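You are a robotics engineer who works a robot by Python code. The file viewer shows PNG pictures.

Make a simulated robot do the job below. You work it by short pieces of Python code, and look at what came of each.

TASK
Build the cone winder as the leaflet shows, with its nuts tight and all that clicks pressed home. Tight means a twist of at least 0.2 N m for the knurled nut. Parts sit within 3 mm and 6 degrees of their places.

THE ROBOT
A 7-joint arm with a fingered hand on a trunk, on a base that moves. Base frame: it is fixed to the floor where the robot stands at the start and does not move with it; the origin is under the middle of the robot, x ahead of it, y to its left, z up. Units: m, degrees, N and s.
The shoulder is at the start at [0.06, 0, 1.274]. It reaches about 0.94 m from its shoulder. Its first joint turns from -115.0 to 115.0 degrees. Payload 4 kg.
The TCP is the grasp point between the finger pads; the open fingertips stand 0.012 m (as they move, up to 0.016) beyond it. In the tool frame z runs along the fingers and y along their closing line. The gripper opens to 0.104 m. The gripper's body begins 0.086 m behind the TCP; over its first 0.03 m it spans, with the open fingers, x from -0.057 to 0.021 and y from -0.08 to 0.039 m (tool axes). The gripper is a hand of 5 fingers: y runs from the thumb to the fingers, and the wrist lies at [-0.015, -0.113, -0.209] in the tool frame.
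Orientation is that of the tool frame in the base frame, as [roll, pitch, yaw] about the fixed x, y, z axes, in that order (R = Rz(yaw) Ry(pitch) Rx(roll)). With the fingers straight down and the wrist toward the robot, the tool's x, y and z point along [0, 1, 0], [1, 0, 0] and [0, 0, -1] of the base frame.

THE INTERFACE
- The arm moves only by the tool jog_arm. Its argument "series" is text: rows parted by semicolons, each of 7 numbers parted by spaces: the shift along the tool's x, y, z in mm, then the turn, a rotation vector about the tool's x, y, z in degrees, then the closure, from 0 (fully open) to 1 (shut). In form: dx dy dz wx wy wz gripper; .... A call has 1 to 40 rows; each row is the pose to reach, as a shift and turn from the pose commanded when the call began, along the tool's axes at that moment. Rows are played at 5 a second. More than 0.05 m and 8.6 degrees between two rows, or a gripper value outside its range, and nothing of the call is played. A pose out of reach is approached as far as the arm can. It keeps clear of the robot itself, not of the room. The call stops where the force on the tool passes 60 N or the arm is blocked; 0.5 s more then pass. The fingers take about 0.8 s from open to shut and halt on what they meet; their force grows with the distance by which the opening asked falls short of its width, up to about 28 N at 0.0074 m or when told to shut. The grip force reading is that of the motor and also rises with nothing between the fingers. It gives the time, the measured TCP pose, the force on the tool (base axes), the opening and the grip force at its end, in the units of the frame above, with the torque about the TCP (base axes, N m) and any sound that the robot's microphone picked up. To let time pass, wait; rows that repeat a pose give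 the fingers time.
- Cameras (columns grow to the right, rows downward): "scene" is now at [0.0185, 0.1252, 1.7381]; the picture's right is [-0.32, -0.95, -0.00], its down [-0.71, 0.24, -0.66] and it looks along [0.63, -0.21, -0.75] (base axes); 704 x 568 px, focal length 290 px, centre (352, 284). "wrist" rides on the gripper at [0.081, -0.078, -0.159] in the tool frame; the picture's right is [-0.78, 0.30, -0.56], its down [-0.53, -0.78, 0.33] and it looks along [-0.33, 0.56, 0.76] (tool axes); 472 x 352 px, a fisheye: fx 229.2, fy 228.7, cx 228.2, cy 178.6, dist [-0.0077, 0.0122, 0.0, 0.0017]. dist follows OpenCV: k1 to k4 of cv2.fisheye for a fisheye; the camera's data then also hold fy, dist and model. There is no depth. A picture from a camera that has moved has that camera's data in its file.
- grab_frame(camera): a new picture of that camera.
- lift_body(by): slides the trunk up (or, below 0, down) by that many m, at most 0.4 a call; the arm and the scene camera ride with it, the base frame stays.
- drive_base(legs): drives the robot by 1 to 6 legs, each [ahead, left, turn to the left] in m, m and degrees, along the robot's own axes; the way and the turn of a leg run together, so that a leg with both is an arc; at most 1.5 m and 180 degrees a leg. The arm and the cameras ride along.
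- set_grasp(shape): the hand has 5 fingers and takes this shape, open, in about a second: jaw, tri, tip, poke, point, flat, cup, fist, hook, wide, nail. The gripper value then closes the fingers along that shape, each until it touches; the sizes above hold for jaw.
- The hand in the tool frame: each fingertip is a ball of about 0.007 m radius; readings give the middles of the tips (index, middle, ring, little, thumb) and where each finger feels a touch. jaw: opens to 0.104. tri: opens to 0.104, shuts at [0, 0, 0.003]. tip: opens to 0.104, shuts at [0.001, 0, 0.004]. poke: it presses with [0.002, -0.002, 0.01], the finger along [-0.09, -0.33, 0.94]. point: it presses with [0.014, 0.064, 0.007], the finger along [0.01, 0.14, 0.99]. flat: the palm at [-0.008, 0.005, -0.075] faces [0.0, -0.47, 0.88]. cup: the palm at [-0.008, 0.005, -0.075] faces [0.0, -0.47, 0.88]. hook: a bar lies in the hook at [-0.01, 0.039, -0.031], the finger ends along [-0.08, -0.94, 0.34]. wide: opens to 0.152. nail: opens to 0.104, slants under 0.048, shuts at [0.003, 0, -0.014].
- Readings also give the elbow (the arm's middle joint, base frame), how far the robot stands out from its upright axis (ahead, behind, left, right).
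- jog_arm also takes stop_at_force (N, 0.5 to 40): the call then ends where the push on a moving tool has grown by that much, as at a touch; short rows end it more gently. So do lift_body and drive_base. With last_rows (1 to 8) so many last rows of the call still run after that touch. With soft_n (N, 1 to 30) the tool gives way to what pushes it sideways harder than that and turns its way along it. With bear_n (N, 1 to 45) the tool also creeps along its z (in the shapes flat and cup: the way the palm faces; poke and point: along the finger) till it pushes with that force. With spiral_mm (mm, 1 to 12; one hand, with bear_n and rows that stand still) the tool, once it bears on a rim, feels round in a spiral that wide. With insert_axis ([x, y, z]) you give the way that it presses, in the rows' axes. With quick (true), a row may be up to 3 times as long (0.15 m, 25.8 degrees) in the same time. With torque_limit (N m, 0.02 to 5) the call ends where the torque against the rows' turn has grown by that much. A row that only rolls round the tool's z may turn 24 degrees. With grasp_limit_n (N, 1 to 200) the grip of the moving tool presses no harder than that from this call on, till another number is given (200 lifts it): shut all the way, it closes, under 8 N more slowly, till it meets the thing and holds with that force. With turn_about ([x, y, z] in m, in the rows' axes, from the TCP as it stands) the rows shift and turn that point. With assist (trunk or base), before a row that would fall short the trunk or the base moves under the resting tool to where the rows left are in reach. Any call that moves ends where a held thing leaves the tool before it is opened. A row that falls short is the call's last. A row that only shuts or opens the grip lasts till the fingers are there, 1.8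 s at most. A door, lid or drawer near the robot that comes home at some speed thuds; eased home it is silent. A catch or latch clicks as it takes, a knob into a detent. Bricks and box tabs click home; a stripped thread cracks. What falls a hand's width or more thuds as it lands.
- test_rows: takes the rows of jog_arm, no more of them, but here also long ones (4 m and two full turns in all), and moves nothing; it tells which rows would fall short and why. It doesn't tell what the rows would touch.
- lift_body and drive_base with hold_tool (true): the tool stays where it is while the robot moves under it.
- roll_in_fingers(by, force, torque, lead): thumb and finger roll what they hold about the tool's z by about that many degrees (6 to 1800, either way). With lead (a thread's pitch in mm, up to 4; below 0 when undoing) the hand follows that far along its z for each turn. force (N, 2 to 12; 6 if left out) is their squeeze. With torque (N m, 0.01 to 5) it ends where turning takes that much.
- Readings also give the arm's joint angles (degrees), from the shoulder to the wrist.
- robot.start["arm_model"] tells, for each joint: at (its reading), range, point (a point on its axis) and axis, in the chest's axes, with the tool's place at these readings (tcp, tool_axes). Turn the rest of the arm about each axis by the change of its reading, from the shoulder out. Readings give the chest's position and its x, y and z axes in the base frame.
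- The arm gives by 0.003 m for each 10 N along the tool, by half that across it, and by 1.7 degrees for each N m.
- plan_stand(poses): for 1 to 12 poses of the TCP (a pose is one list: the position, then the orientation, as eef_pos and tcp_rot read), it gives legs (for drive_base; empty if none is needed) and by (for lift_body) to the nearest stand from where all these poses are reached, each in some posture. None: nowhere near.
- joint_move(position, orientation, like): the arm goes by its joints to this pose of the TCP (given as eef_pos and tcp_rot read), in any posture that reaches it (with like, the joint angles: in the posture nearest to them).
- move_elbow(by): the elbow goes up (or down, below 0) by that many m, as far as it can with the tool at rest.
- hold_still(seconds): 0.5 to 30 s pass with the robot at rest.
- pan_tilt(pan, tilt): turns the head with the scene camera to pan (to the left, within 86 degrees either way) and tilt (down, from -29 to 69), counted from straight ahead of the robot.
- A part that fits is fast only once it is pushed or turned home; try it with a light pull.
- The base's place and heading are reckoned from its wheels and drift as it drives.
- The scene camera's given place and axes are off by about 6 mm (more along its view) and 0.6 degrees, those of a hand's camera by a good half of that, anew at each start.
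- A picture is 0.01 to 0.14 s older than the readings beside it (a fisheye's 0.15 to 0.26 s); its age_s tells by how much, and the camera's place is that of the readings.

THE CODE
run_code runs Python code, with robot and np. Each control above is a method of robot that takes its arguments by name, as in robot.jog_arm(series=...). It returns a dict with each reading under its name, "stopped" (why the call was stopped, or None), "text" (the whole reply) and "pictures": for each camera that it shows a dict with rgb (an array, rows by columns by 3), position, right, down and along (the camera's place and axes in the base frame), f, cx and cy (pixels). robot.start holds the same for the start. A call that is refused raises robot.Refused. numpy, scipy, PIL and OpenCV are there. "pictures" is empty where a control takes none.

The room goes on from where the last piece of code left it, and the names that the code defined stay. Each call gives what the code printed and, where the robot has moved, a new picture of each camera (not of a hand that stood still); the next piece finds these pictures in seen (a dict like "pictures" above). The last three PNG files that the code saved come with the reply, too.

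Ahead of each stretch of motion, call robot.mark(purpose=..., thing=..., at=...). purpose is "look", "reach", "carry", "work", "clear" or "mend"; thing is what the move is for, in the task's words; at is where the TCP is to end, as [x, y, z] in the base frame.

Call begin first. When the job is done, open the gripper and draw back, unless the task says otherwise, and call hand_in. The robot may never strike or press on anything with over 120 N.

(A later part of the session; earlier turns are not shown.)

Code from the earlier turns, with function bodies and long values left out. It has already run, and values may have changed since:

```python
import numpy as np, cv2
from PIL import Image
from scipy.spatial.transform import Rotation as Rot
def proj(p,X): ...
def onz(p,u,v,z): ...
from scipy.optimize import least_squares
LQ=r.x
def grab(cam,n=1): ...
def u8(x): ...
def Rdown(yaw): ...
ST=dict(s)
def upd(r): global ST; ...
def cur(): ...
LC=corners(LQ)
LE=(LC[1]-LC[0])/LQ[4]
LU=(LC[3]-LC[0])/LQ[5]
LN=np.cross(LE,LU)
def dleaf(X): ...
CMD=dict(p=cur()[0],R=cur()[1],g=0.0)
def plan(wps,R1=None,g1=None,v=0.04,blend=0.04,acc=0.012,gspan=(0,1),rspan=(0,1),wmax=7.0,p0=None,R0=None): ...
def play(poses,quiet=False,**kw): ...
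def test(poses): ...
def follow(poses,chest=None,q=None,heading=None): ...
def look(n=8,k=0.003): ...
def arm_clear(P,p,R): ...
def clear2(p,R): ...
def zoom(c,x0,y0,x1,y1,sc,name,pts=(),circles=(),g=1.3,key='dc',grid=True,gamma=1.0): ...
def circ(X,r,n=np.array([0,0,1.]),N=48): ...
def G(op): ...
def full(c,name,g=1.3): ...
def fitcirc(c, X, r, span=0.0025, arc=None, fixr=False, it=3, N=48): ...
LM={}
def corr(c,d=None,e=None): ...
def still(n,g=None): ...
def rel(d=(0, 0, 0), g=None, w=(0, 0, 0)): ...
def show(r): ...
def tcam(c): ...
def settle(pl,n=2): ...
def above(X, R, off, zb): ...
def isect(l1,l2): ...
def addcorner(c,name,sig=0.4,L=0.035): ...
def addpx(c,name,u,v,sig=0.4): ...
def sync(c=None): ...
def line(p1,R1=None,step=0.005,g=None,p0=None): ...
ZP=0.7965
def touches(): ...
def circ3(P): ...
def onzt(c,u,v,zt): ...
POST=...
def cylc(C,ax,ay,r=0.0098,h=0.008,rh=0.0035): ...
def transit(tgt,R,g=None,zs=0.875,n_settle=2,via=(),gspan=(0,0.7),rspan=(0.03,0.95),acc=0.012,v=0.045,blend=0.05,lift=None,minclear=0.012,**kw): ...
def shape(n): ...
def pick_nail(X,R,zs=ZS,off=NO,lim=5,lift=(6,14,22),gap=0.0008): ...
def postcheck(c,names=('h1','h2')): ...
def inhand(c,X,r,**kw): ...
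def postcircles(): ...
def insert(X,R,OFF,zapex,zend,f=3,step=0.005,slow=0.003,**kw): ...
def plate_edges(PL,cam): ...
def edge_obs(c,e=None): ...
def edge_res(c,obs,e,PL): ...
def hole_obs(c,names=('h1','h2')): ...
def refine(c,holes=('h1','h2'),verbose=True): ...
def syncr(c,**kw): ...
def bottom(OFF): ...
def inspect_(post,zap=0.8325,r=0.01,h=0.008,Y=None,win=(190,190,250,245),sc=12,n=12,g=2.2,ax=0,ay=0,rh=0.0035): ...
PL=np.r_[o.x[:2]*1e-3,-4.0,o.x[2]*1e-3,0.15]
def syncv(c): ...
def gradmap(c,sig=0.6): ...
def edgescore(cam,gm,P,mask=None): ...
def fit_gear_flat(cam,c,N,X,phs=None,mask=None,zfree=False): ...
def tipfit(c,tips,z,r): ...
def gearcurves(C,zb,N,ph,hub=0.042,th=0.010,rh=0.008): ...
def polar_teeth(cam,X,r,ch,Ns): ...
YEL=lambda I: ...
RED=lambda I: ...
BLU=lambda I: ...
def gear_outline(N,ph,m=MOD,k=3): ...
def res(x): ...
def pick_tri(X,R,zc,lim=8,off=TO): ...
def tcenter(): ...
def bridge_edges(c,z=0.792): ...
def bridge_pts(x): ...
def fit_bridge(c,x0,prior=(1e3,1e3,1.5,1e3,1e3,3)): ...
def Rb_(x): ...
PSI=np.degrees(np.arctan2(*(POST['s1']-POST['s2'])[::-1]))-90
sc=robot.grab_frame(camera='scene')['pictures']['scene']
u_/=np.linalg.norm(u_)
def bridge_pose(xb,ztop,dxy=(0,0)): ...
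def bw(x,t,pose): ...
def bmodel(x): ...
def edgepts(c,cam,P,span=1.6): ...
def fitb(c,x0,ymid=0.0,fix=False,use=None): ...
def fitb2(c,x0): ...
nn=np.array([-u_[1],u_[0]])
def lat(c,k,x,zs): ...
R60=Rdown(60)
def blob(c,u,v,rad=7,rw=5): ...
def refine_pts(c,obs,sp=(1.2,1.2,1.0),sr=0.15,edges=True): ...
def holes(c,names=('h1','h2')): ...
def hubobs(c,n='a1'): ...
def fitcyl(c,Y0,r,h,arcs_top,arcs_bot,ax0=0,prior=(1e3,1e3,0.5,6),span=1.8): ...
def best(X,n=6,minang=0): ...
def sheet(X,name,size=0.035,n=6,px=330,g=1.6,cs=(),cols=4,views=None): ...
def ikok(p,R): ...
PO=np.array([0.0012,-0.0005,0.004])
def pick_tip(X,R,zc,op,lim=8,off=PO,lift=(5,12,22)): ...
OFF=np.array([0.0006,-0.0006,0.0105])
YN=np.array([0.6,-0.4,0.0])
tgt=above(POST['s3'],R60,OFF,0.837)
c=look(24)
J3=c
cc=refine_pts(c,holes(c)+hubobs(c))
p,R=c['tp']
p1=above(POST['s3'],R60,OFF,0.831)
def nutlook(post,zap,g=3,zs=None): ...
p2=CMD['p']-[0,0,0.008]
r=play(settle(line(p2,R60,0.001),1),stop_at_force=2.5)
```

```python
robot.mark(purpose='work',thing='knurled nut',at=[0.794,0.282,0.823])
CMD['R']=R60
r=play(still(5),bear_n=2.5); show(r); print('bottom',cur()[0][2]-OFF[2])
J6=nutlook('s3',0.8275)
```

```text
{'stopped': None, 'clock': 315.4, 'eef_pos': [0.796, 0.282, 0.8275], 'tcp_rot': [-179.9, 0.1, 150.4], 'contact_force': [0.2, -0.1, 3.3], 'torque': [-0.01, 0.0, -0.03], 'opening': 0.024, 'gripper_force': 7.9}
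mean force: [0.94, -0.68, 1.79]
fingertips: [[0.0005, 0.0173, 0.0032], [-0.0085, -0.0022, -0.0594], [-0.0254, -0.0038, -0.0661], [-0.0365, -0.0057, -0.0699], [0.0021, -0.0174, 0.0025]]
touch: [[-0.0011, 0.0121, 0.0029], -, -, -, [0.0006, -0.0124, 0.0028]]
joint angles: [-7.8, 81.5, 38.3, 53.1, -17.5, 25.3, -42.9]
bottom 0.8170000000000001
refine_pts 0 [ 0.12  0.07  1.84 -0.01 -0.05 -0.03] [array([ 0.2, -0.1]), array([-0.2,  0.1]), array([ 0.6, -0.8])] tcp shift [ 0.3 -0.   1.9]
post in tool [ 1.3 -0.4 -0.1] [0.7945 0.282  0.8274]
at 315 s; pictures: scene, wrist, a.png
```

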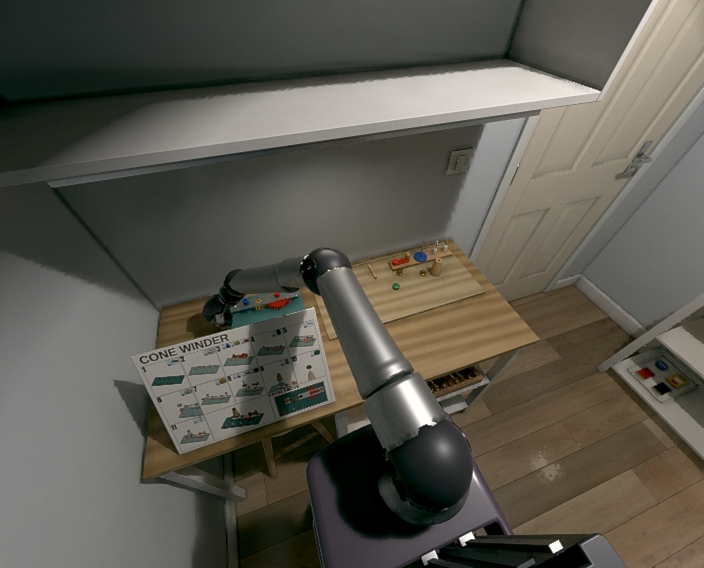

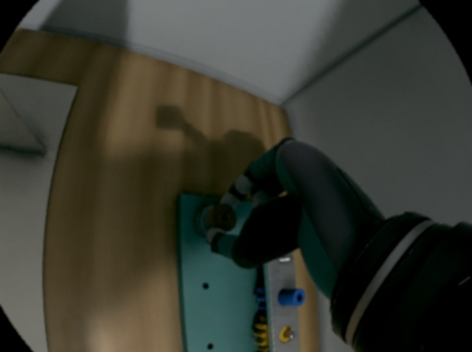

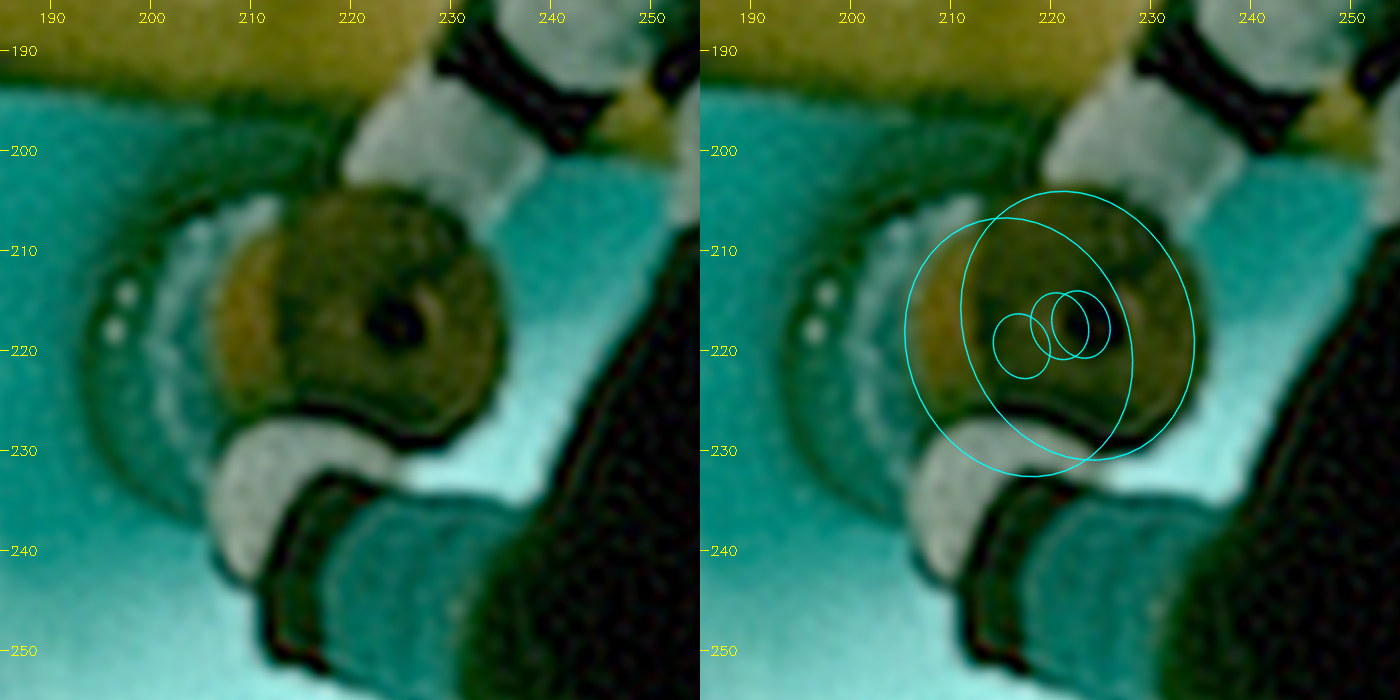

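```python
r=upd(robot.roll_in_fingers(by=360,force=6,torque=0.3,lead=1.25)); print(r['text']); CMD['p'],CMD['R']=cur(); CMD['g']=G(r['opening'])
J7=nutlook('s3',0.8275)
```

```text
clock: 335.9
eef_pos: [0.7947, 0.2817, 0.8254]
tcp_rot: [-179.8, 0.1, 150.4]
contact_force: [-0.4, 0.2, 0.2]
torque: [0.01, 0.02, -0.03]
opening: 0.0299
gripper_force: 0.0
shape: tip
fingertips: [[0.0073, 0.0197, 0.0036], [-0.0072, -0.0029, -0.0505], [-0.025, -0.0041, -0.0603], [-0.0367, -0.0068, -0.0655], [-0.0068, -0.0211, 0.0024]]
joint angles: [-7.9, 81.7, 38.2, 53.1, -17.5, 25.2, -43.0]
elbow: [0.521, -0.018, 1.2229]
trunk travel left (down, up): [-0.752, 0.238]
robot x, y, heading: [0.1187, -0.038, -3.5]
stands out: [0.722, 0.276, 0.411, 0.276]
chest position: [0.1195, -0.0376, 1.1723]
chest axes: [[0.9981, -0.0608, -0.0022], [0.0608, 0.9981, -0.0014], [0.0023, 0.0013, 1.0]]
head pan, tilt: [-18.8, 48.4]
fingers rolled: 361.0
strokes: 10
refine_pts 1 [ 0.07  0.3   0.36  0.01  0.   -0.01] [array([ 0.1, -0. ]), array([-0.1,  0.1]), array([ 0.5, -1. ])] tcp shift [0.1 0.3 0.4]
post in tool [ 0.8  0.4 -2.3] [0.7937 0.2816 0.8252]
at 336 s; pictures: scene, wrist, a.png
```

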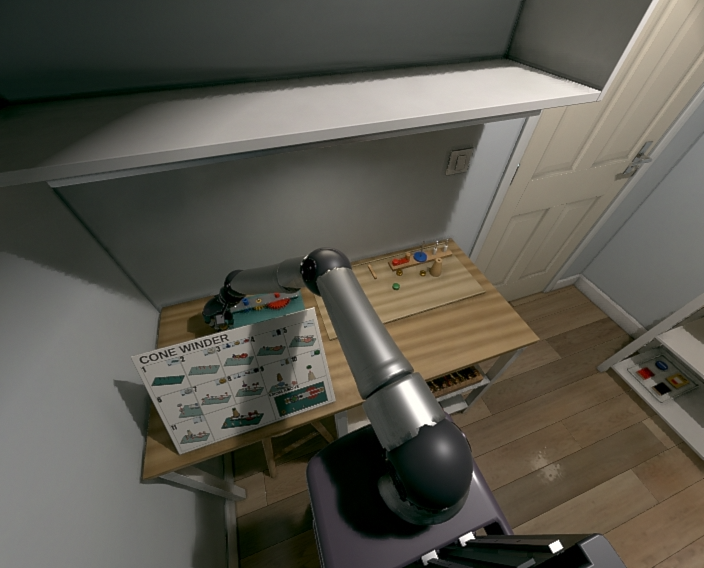

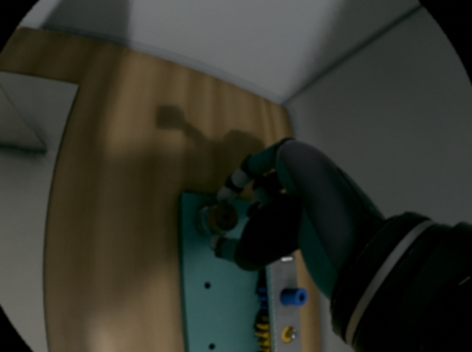

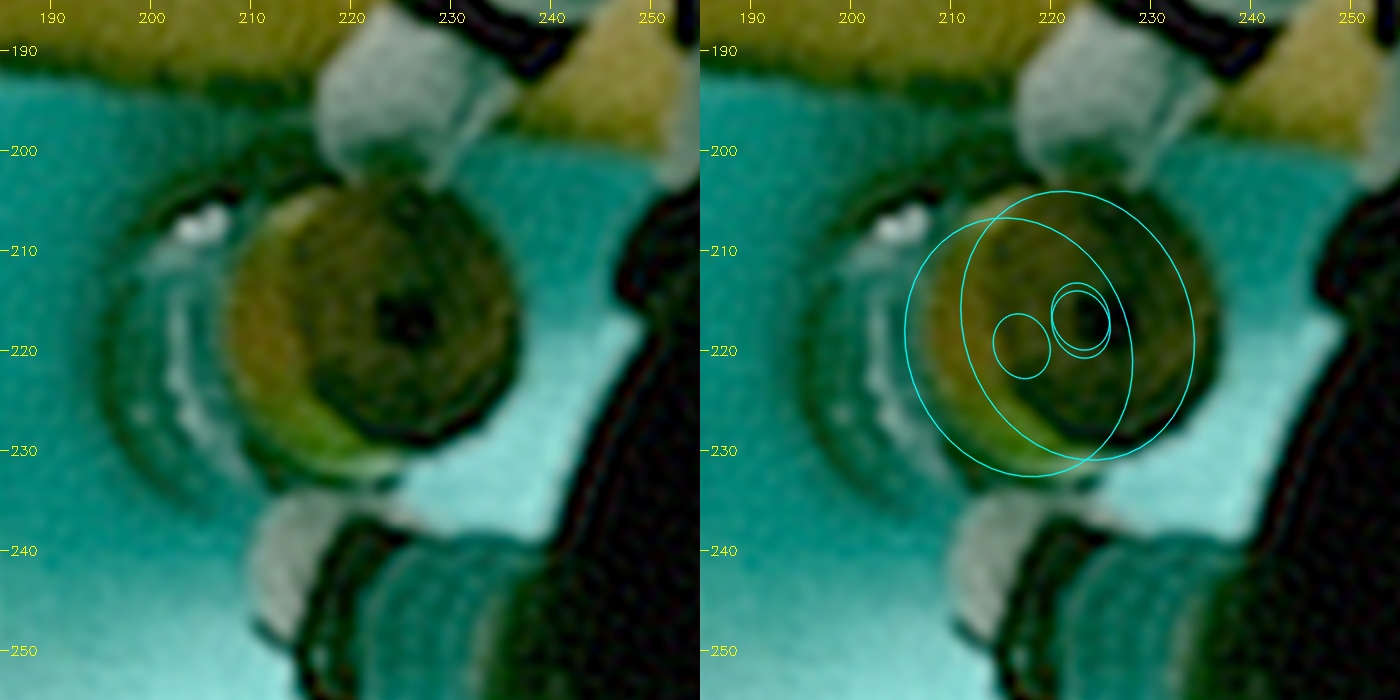

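```python
r=play([rel((0.2,0.4,-2.2))],grasp_limit_n=200,quiet=True)
r=upd(robot.roll_in_fingers(by=1800,force=6,torque=0.3,lead=1.25)); print(r['text']); CMD['p'],CMD['R']=cur(); CMD['g']=G(r['opening'])
J8=nutlook('s3',0.8275)
```

```text
clock: 394.3
eef_pos: [0.7922, 0.2671, 0.8285]
tcp_rot: [179.8, 0.5, 94.6]
contact_force: [-0.7, 0.2, 1.0]
mean force: [-0.01, -0.04, -0.05]
torque: [0.01, -0.02, -0.02]
opening: 0.0
gripper_force: 8.9
shape: tip
fingertips: [[0.0024, 0.0035, 0.0036], [-0.0088, -0.0039, -0.0475], [-0.0253, -0.0076, -0.0564], [-0.0359, -0.0081, -0.0632], [-0.0009, -0.0074, 0.0049]]
joint angles: [-47.0, 73.7, -25.4, 64.7, 9.5, 12.4, 29.2]
elbow: [0.4216, 0.187, 1.2697]
the forearm leant on something, up to 28 N
trunk travel left (down, up): [-0.752, 0.238]
robot x, y, heading: [0.1187, -0.038, -3.5]
stands out: [0.699, 0.276, 0.379, 0.276]
chest position: [0.1197, -0.0378, 1.1721]
chest axes: [[0.9981, -0.0608, -0.0018], [0.0608, 0.9981, -0.0021], [0.0019, 0.0019, 1.0]]
head pan, tilt: [-18.8, 48.4]
fingers rolled: 818.0
strokes: 20
stopped: the grip shut on nothing
refine_pts 4 [-0.84 -8.09 -0.1  -0.4   0.25  0.07] [array([-0. ,  0.2]), array([ 0.2, -0.2]), array([ 0.4, -9.3])] tcp shift [-1.5 -9.1  0. ]
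post in tool [22.5  4.5 -0.8] [0.7906 0.2595 0.8271]
at 404 s; pictures: scene, wrist, a.png
```

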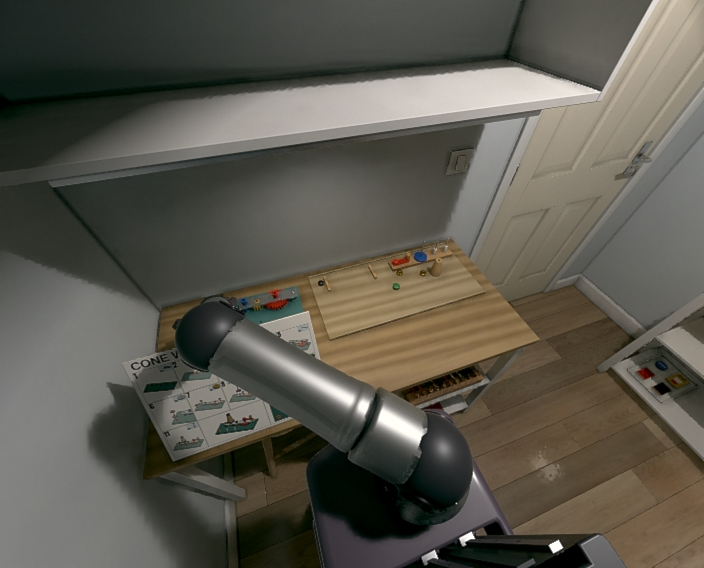

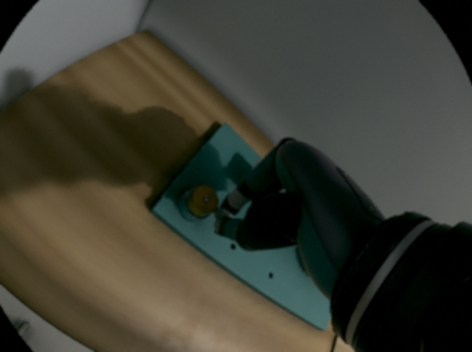

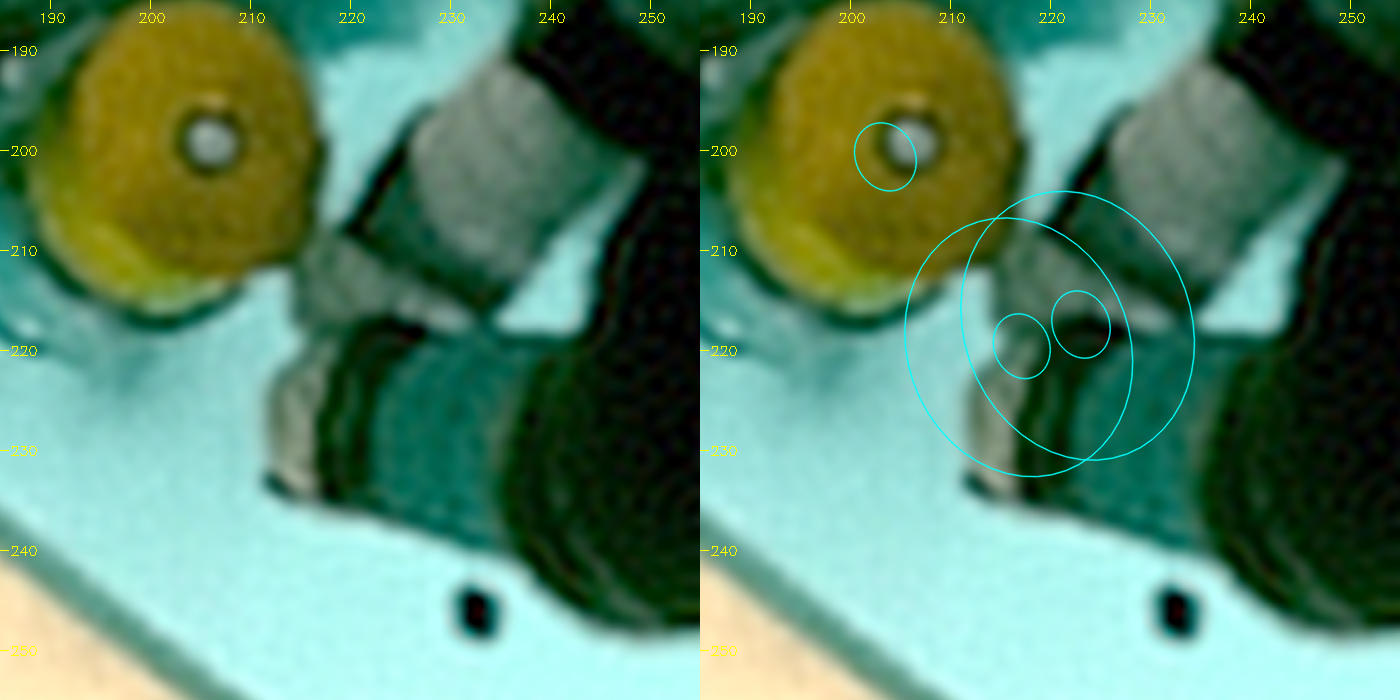

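```python
S=grab('scene',8); Image.fromarray(u8(S['avg'][250:500,90:400])).resize((1240,1000),Image.LANCZOS).save('a.png')
full(J8,'b.png',g=2)
q=np.radians(ST['joint angles']); o=follow([(cur()[0],cur()[1],1)]); print(np.degrees(o[0][0]).round(1),o[0][2].round(3), arm_clear(o[0][2],*cur()))
```

```text
[-46.7  73.7 -25.2  64.6   9.5  12.4  29. ] [[ 0.179 -0.041  1.072]
 [ 0.179 -0.041  1.172]
 [ 0.253  0.028  1.202]
 [ 0.424  0.19   1.27 ]
 [ 0.506  0.207  1.196]
 [ 0.679  0.245  1.037]
 [ 0.722  0.248  0.982]] -0.0033872053623434373
at 405 s; pictures: a.png, b.png
```

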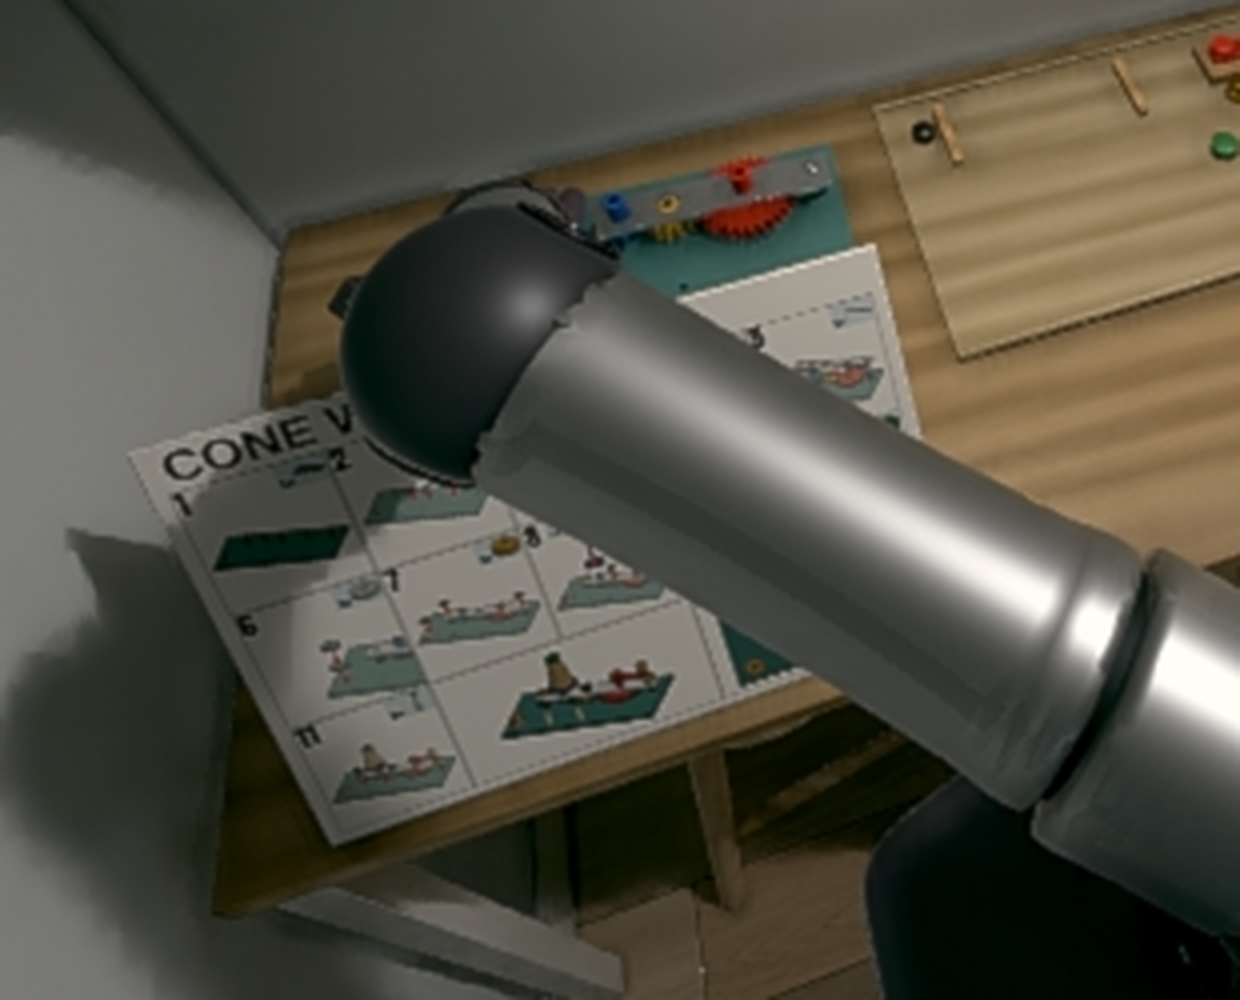

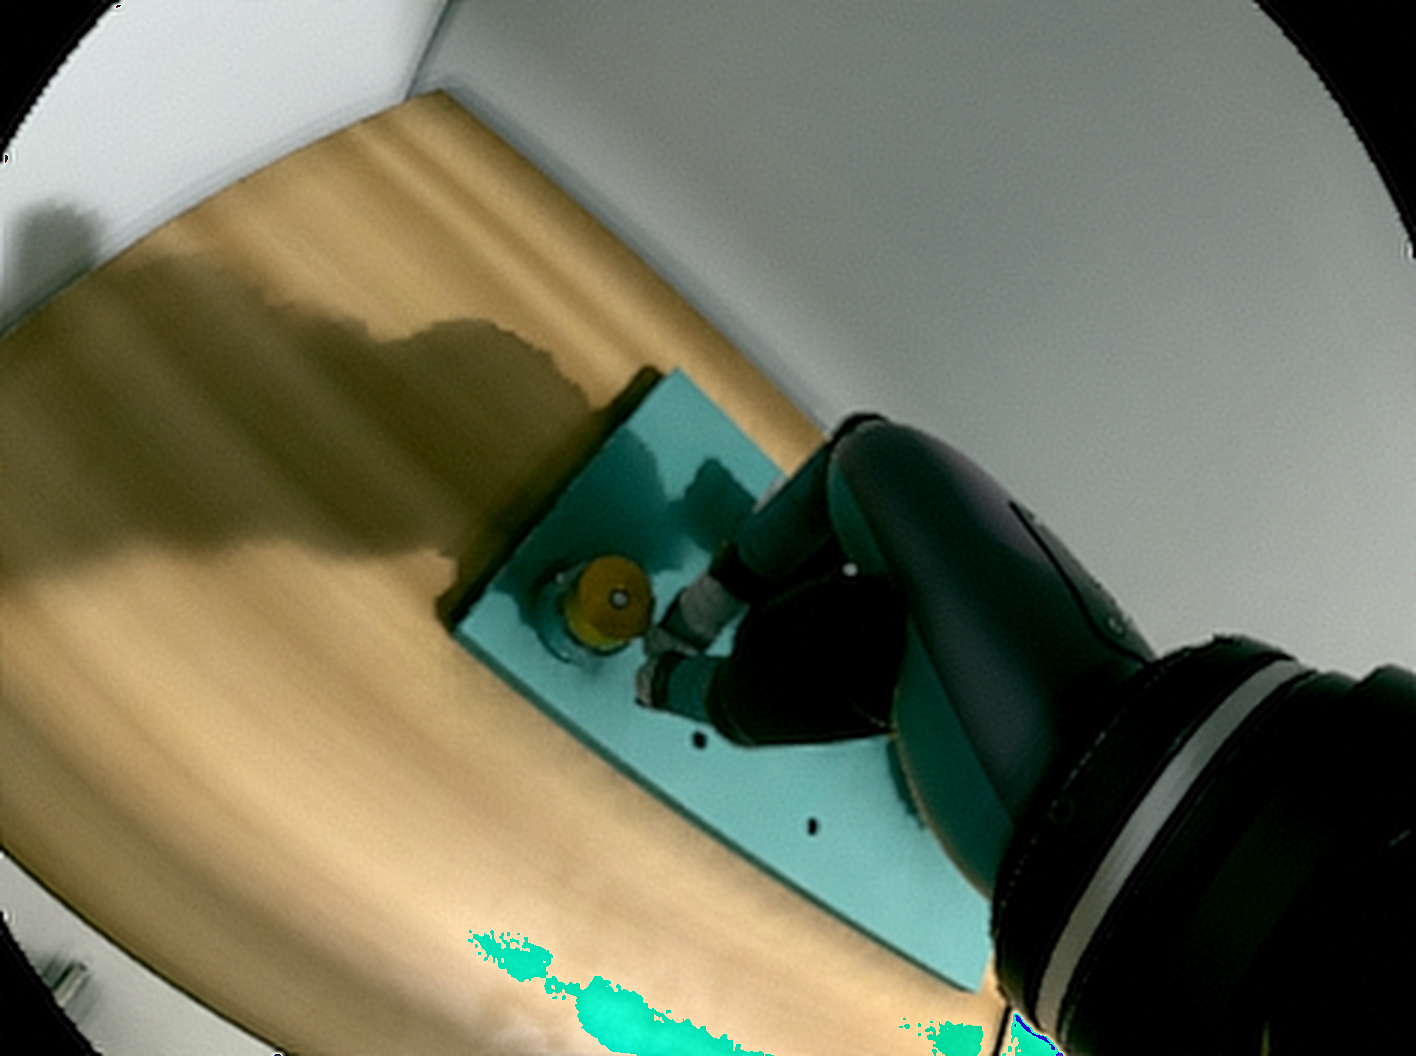

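```python
print(sc['position'],S['position'],LC,LQ)
a0=cv2.resize(sc['rgb'][270:480,110:350],None,fx=4,fy=4,interpolation=cv2.INTER_LANCZOS4); a1=cv2.resize(u8(S['avg'][270:480,110:350]),None,fx=4,fy=4,interpolation=cv2.INTER_LANCZOS4)
def ov(im,cam):
    im=u8(np.clip(im*1.4,0,255)).copy()
    P=lambda X:(((proj(cam,X)-[110,270]+0.5)*4-0.5)*16).round().astype(np.int32)
    cv2.polylines(im,[P(np.array(LC))],True,(255,0,255),1,cv2.LINE_AA,4)
    for n,z in (('a1',.8465),('a3',.8465),('s2',.839),('a2',.8355)): q=P(np.r_[POST[n],z]); cv2.circle(im,(int(q[0]),int(q[1])),40,(0,255,255),-1,cv2.LINE_AA,4)
    return im
Image.fromarray(ov(a0,sc)).save('a.png'); Image.fromarray(ov(a1,S)).save('b.png')
```

```text
[0.147  0.0853 1.6387] [0.1466 0.0887 1.6361] [[0.4722 0.4339 0.785 ]
 [0.4446 0.0155 0.785 ]
 [0.5945 0.0056 1.0457]
 [0.622  0.4241 1.0457]] [ 0.4722  0.4339 -0.0657  1.0483  0.4194  0.3008]
at 405 s; pictures: a.png, b.png
```

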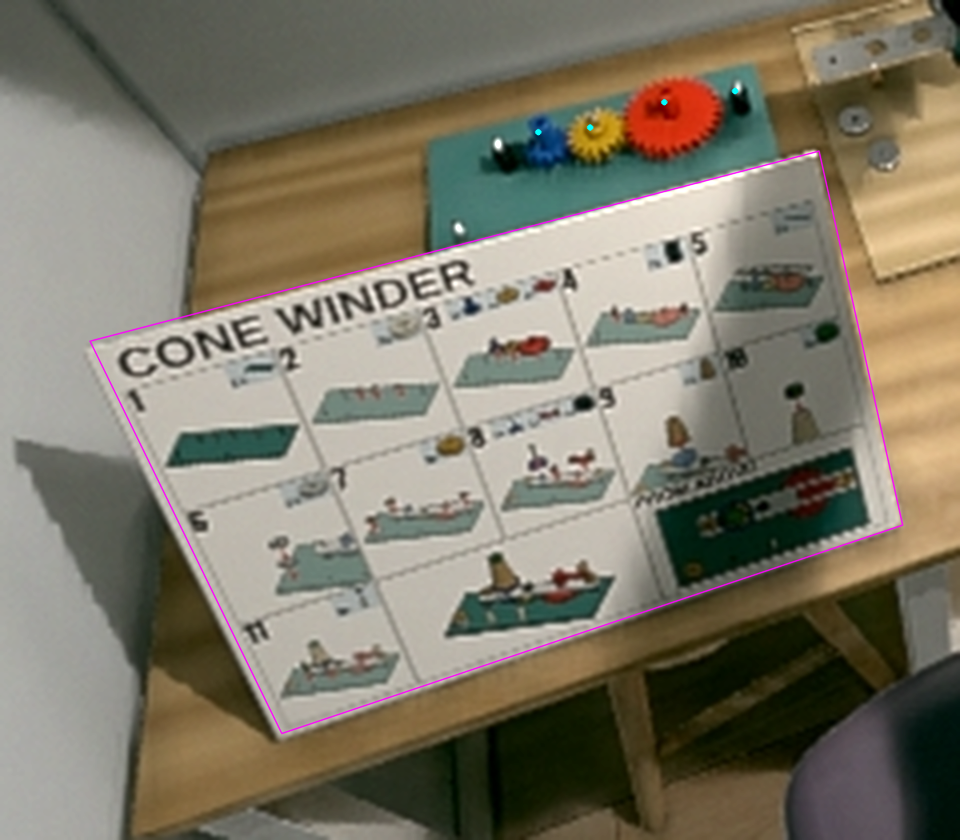

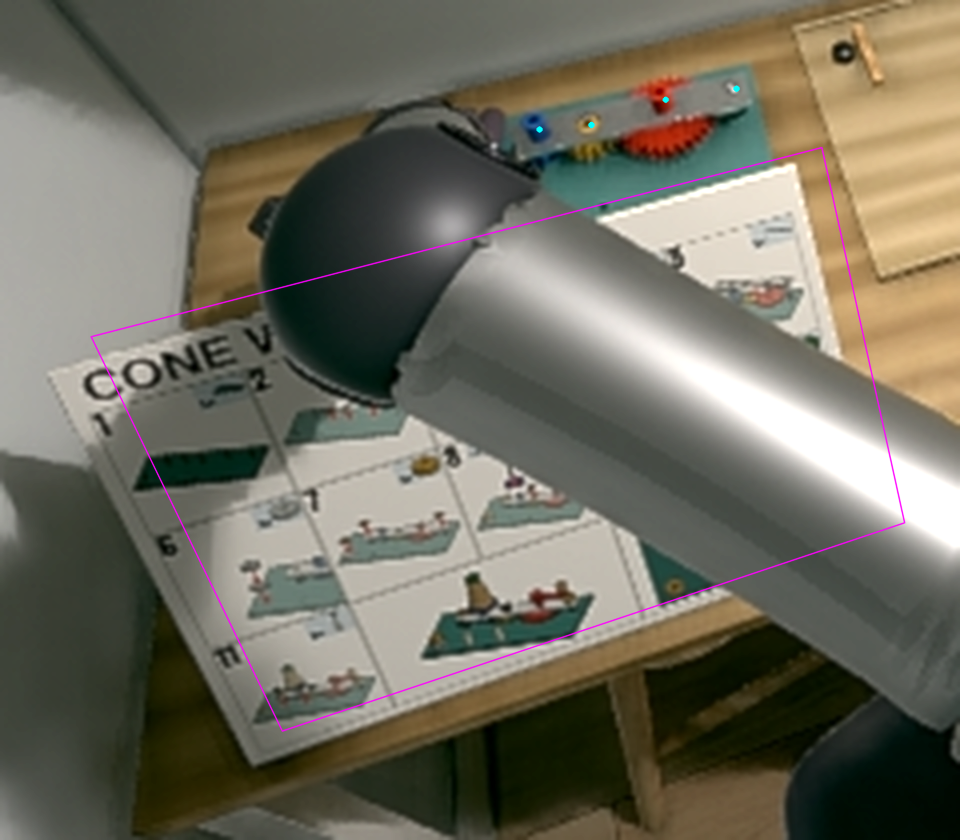

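```python
def px(u,v): return (u+0.5)/4-0.5+110,(v+0.5)/4-0.5+270
old=[(280,738),(903,527),(819,153),(86,345)]; new=[(255,767),None,(795,167),(50,375)]
D=[]
for k,(o_,n_) in enumerate(zip(old,new)):
    if n_ is None: continue
    d=onz(S,*px(*n_),LC[k][2])-onz(sc,*px(*o_),LC[k][2]); print(k,(d*1e3).round(1)); D.append((LC[k][:2],d[:2]))
LC0=np.array(LC).copy(); LQ0=np.array(LQ).copy(); LE0,LU0,LN0=LE.copy(),LU.copy(),LN.copy()
cen=LC0[:,:2].mean(0)
o=least_squares(lambda x:np.concatenate([(x[:2]+x[2]*np.array([-(P-cen)[1],(P-cen)[0]])-d) for P,d in D]),np.zeros(3)); print('leaflet shift',o.x[:2]*1e3,np.degrees(o.x[2]))
Rz=Rot.from_rotvec([0,0,o.x[2]]).as_matrix(); c3=np.r_[cen,0]
LC=(LC0-c3)@Rz.T+c3+np.r_[o.x[:2],0]; LE,LU,LN=Rz@LE0,Rz@LU0,Rz@LN0; print(LC)
P=follow([(cur()[0],cur()[1],1)])[0][2]
ts=np.linspace(0,1,30); dd=[dleaf(P[3]+(P[5]-P[3])*t) for t in ts]; print(min(dd),ts[np.argmin(dd)],dleaf(P[5]),dleaf(P[6]),clear2(*cur()))
# plate shift from the wrist picture
cc=corr(J8)
for n,(u,v) in (('h1',(232.7,246.3)),('h2',(270.7,275.3))): u,v=blob(J8,u,v,rad=3); print(n,((onz(cc,u,v,LM[n][2])-LM[n])*1e3).round(1))
for n,(u,v) in (('cFL',(152,210.3)),('cBL',(226,123))): print(n,((onz(cc,u,v,LM[n][2])-LM[n])*1e3).round(1),LM[n])
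print(ST['text'])
```

```text
0 [-12.8  15.2   0. ]
2 [-6.8 19.7  0. ]
3 [-15.4  16.9   0. ]
leaflet shift [-10.4745  16.7471] 0.996550667969563
[[0.458  0.4496 0.785 ]
 [0.4377 0.0307 0.785 ]
 [0.5877 0.0234 1.0457]
 [0.608  0.4423 1.0457]]
0.04920455178159501 0.8275862068965517 0.08141257746359516 0.13867362569471037 0.03183693768621247
h1 [1.6 9.6 0. ]
h2 [ 0.9 10.2  0. ]
cFL [ 2.6 10.2  0. ] [0.7684 0.3103 0.7967]
cBL [1.4 5.  0. ] [0.9177 0.3    0.7963]
clock: 394.3
eef_pos: [0.7922, 0.2671, 0.8285]
tcp_rot: [179.8, 0.5, 94.6]
contact_force: [-0.7, 0.2, 1.0]
mean force: [-0.01, -0.04, -0.05]
torque: [0.01, -0.02, -0.02]
opening: 0.0
gripper_force: 8.9
shape: tip
fingertips: [[0.0024, 0.0035, 0.0036], [-0.0088, -0.0039, -0.0475], [-0.0253, -0.0076, -0.0564], [-0.0359, -0.0081, -0.0632], [-0.0009, -0.0074, 0.0049]]
joint angles: [-47.0, 73.7, -25.4, 64.7, 9.5, 12.4, 29.2]
elbow: [0.4216, 0.187, 1.2697]
the forearm leant on something, up to 28 N
trunk travel left (down, up): [-0.752, 0.238]
robot x, y, heading: [0.1187, -0.038, -3.5]
stands out: [0.699, 0.276, 0.379, 0.276]
chest position: [0.1197, -0.0378, 1.1721]
chest axes: [[0.9981, -0.0608, -0.0018], [0.0608, 0.9981, -0.0021], [0.0019, 0.0019, 1.0]]
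head pan, tilt: [-18.8, 48.4]
fingers rolled: 818.0
strokes: 20
stopped: the grip shut on nothing
at 405 s; pictures: none, as the robot has not moved
```

```python
PLATE_LM=['a1foot','a3foot','a3top','cBL','cBR','cFL','h1','h2','s1top','s3top','a1top','a2top','s2top','a2foot','s1foot','s2foot','s3foot']
def move_plate(d,th):
    global PSI,u_,nn
    c0=PL[:2].copy(); M=np.array([[np.cos(th),-np.sin(th)],[np.sin(th),np.cos(th)]]); f=lambda X:(np.array(X[:2])-c0)@M.T+c0+d
    for k in POST: POST[k]=f(POST[k])
    for k in PLATE_LM: LM[k]=np.r_[f(LM[k]),LM[k][2]]
    PL[:2]=c0+d; PL[2]+=np.degrees(th); PSI+=np.degrees(th); u_=M@u_; nn=M@nn
def fit_plate(c,obs,apply=True):
    # obs: (X,u,v,sig) on the plate; planar shift of the plate, camera height free
    c0=PL[:2].copy()
    def tr(X,x):
        th=x[2]*np.pi/180; M=np.array([[np.cos(th),-np.sin(th)],[np.sin(th),np.cos(th)]]); return np.r_[(np.array(X[:2])-c0)@M.T+c0+x[:2]*1e-3,X[2]+x[3]*1e-3]
    cc=corr(c); o=least_squares(lambda x:np.r_[np.ravel([(proj(cc,tr(X,x))-[u,v])/s for X,u,v,s in obs]),x[3]/0.7],np.zeros(4),loss='soft_l1'); x=o.x
    print('plate',x.round(2),[(proj(cc,tr(X,x))-[u,v]).round(1) for X,u,v,s in obs])
    if apply: move_plate(x[:2]*1e-3,np.radians(x[2]))
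    return x
POST0={k:v.copy() for k,v in POST.items()}; LM0={k:v.copy() for k,v in LM.items()}; PL0=PL.copy()
ob=[(LM['h1'],*blob(J8,232.7,246.3,rad=3),0.25),(LM['h2'],*blob(J8,270.7,275.3,rad=3),0.25),(np.r_[POST['s3'],0.8265],206.2,199.3,0.7)]
fit_plate(J8,ob); print(POST); cc=refine_pts(J8,holes(J8)); print(np.bincount([x[0] for x in edge_obs(J8)]))
R80=Rdown(80); p0=cur()[0]
CMD['p'],CMD['R']=cur(); CMD['g']=1.0
hov=above(POST['s3'],R80,PO,0.842)
pl=plan([p0+[0.003,-0.002,0.022],hov+[0,0,0.004],hov],R80,G(0.04),blend=0.008,acc=0.004,v=0.01,rspan=(0.12,0.95),gspan=(0.35,0.8))
o=follow(pl); print(np.array([arm_clear(P,p,R) for (q,e,P),(p,R,g) in zip(o,pl)]).round(3),np.degrees(o[-1][0]).round(),test(pl))
for yaw in (100,90,80,70,60,50,40,30,20):
    pl2=pl+plan([above(POST['s3'],Rdown(yaw),PO,0.822)],Rdown(yaw),p0=hov,R0=R80); o=follow(pl2); print(yaw,'%.3f %.4f'%(arm_clear(o[-1][2],*pl2[-1][:2]),o[-1][1]),np.degrees(o[-1][0]).round())
```

```text
plate [ 1.05  8.65 -0.78 -0.6 ] [array([ 0. , -0.1]), array([0.2, 0.1]), array([-1.7, -0.1])]
{'a1': array([0.8575, 0.2053]), 'a2': array([0.8549, 0.164 ]), 'a3': array([0.848 , 0.0975]), 's1': array([0.861 , 0.2456]), 's2': array([0.8426, 0.036 ]), 's3': array([0.796 , 0.2915])}
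refine_pts 6 [-0.85  0.19  0.55 -0.04 -0.03  0.04] [array([-7.6,  6.8]), array([ 0.3, -0.3])] tcp shift [-0.7  0.1  0.6]
[6]
[0.006 0.008 0.015 0.023 0.033 0.042 0.05  0.055 0.056 0.058 0.061 0.063 0.059 0.054 0.053] [ -8.  88.  50.  38. -19.  46. -65.] every row is in reach
fingertips at the last pose, as now bent (base frame): [[0.792, 0.284, 0.847], [0.806, 0.289, 0.902], [0.821, 0.283, 0.909], [0.833, 0.28, 0.914], [0.804, 0.296, 0.847]]
100 -0.011 0.0305 [-23. 102.  56.   2. -18.  76. -90.]
90 0.026 0.0001 [-12.  94.  53.  25. -19.  57. -77.]
80 0.038 0.0000 [ -9.  90.  50.  36. -19.  46. -66.]
70 0.045 0.0000 [ -8.  87.  45.  45. -19.  35. -54.]
60 0.048 0.0000 [ -9.  83.  39.  51. -19.  26. -41.]
50 0.046 0.0000 [-13.  79.  30.  55. -18.  18. -27.]
40 0.039 0.0000 [-19.  75.  19.  59. -15.  13. -12.]
30 0.030 0.0000 [-27.  73.   6.  61. -10.  10.   2.]
20 0.019 0.0000 [-35.  73.  -7.  61.  -4.  10.  16.]
at 405 s; pictures: scene, wrist
```

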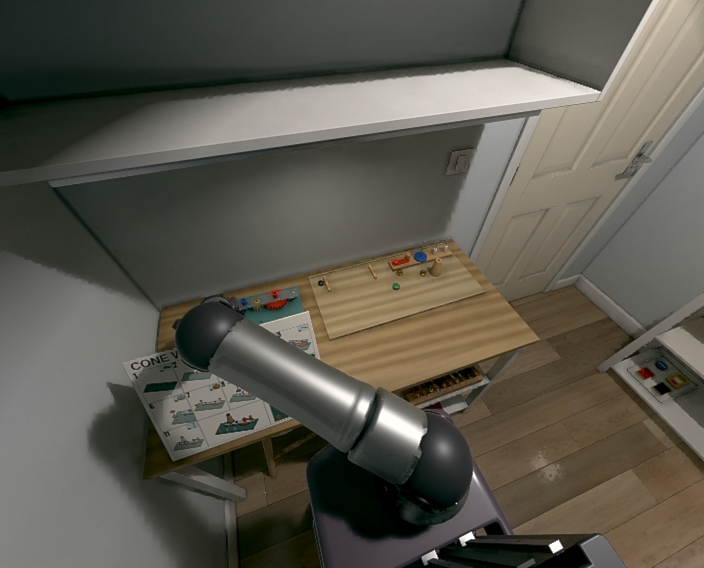

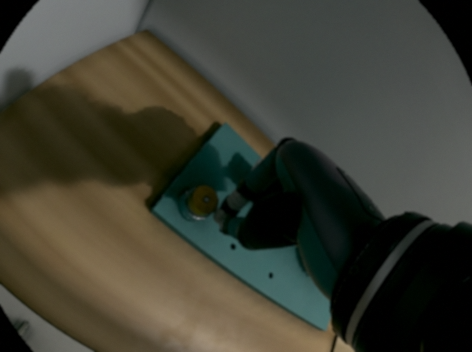

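```python
robot.mark(purpose='mend',thing='knurled nut',at=[float(v) for v in above(POST['s3'],R80,PO,0.82)])
r=play(settle(pl,2)); print(r['text'])
c=look(24); J9=c; full(c,'b.png',g=2.2)
cc=corr(c); print([proj(cc,LM[n]) for n in('h1','h2')])
cs=[circ(np.r_[POST['s3'],0.8245],0.012),circ(np.r_[POST['s3'],0.8125],0.012),circ(np.r_[POST['s3'],0.8125],0.0147),circ(np.r_[POST['s3'],ZP],0.0147)]
Image.fromarray(np.hstack([zoom(cc,180,190,245,255,10,None,g=3,gamma=0.7),zoom(cc,180,190,245,255,10,None,g=3,gamma=0.7,circles=cs)])).save('a.png')
```

```text
{'stopped': None, 'clock': 408.2, 'eef_pos': [0.799, 0.2924, 0.8451], 'tcp_rot': [-179.7, 0.4, 170.0], 'contact_force': [0.1, 0.1, 0.5], 'torque': [-0.01, 0.03, 0.0], 'opening': 0.0398, 'gripper_force': 0.1}
clock: 408.2
eef_pos: [0.799, 0.2924, 0.8451]
tcp_rot: [-179.7, 0.4, 170.0]
contact_force: [0.1, 0.1, 0.5]
mean force: [-0.15, 0.01, -0.35]
torque: [-0.01, 0.03, 0.0]
opening: 0.0398
gripper_force: 0.1
shape: tip
fingertips: [[-0.0004, 0.0269, 0.0042], [-0.0096, -0.0044, -0.0461], [-0.0253, -0.0076, -0.0564], [-0.0357, -0.0082, -0.0623], [0.0004, -0.0281, 0.0029]]
joint angles: [-8.6, 87.2, 48.4, 39.0, -18.0, 45.3, -65.1]
elbow: [0.5272, -0.0137, 1.1898]
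joints allow a turn about the tool's z of: [130.0, -10.0]
trunk travel left (down, up): [-0.752, 0.238]
robot x, y, heading: [0.1187, -0.038, -3.5]
stands out: [0.723, 0.276, 0.424, 0.276]
chest position: [0.121, -0.0377, 1.1716]
chest axes: [[0.9981, -0.0608, -0.0023], [0.0608, 0.9981, -0.0014], [0.0024, 0.0013, 1.0]]
head pan, tilt: [-18.8, 48.4]
[array([177.9073, 280.2859]), array([160.175 , 339.4723])]
at 408 s; pictures: scene, wrist, b.png, a.png
```

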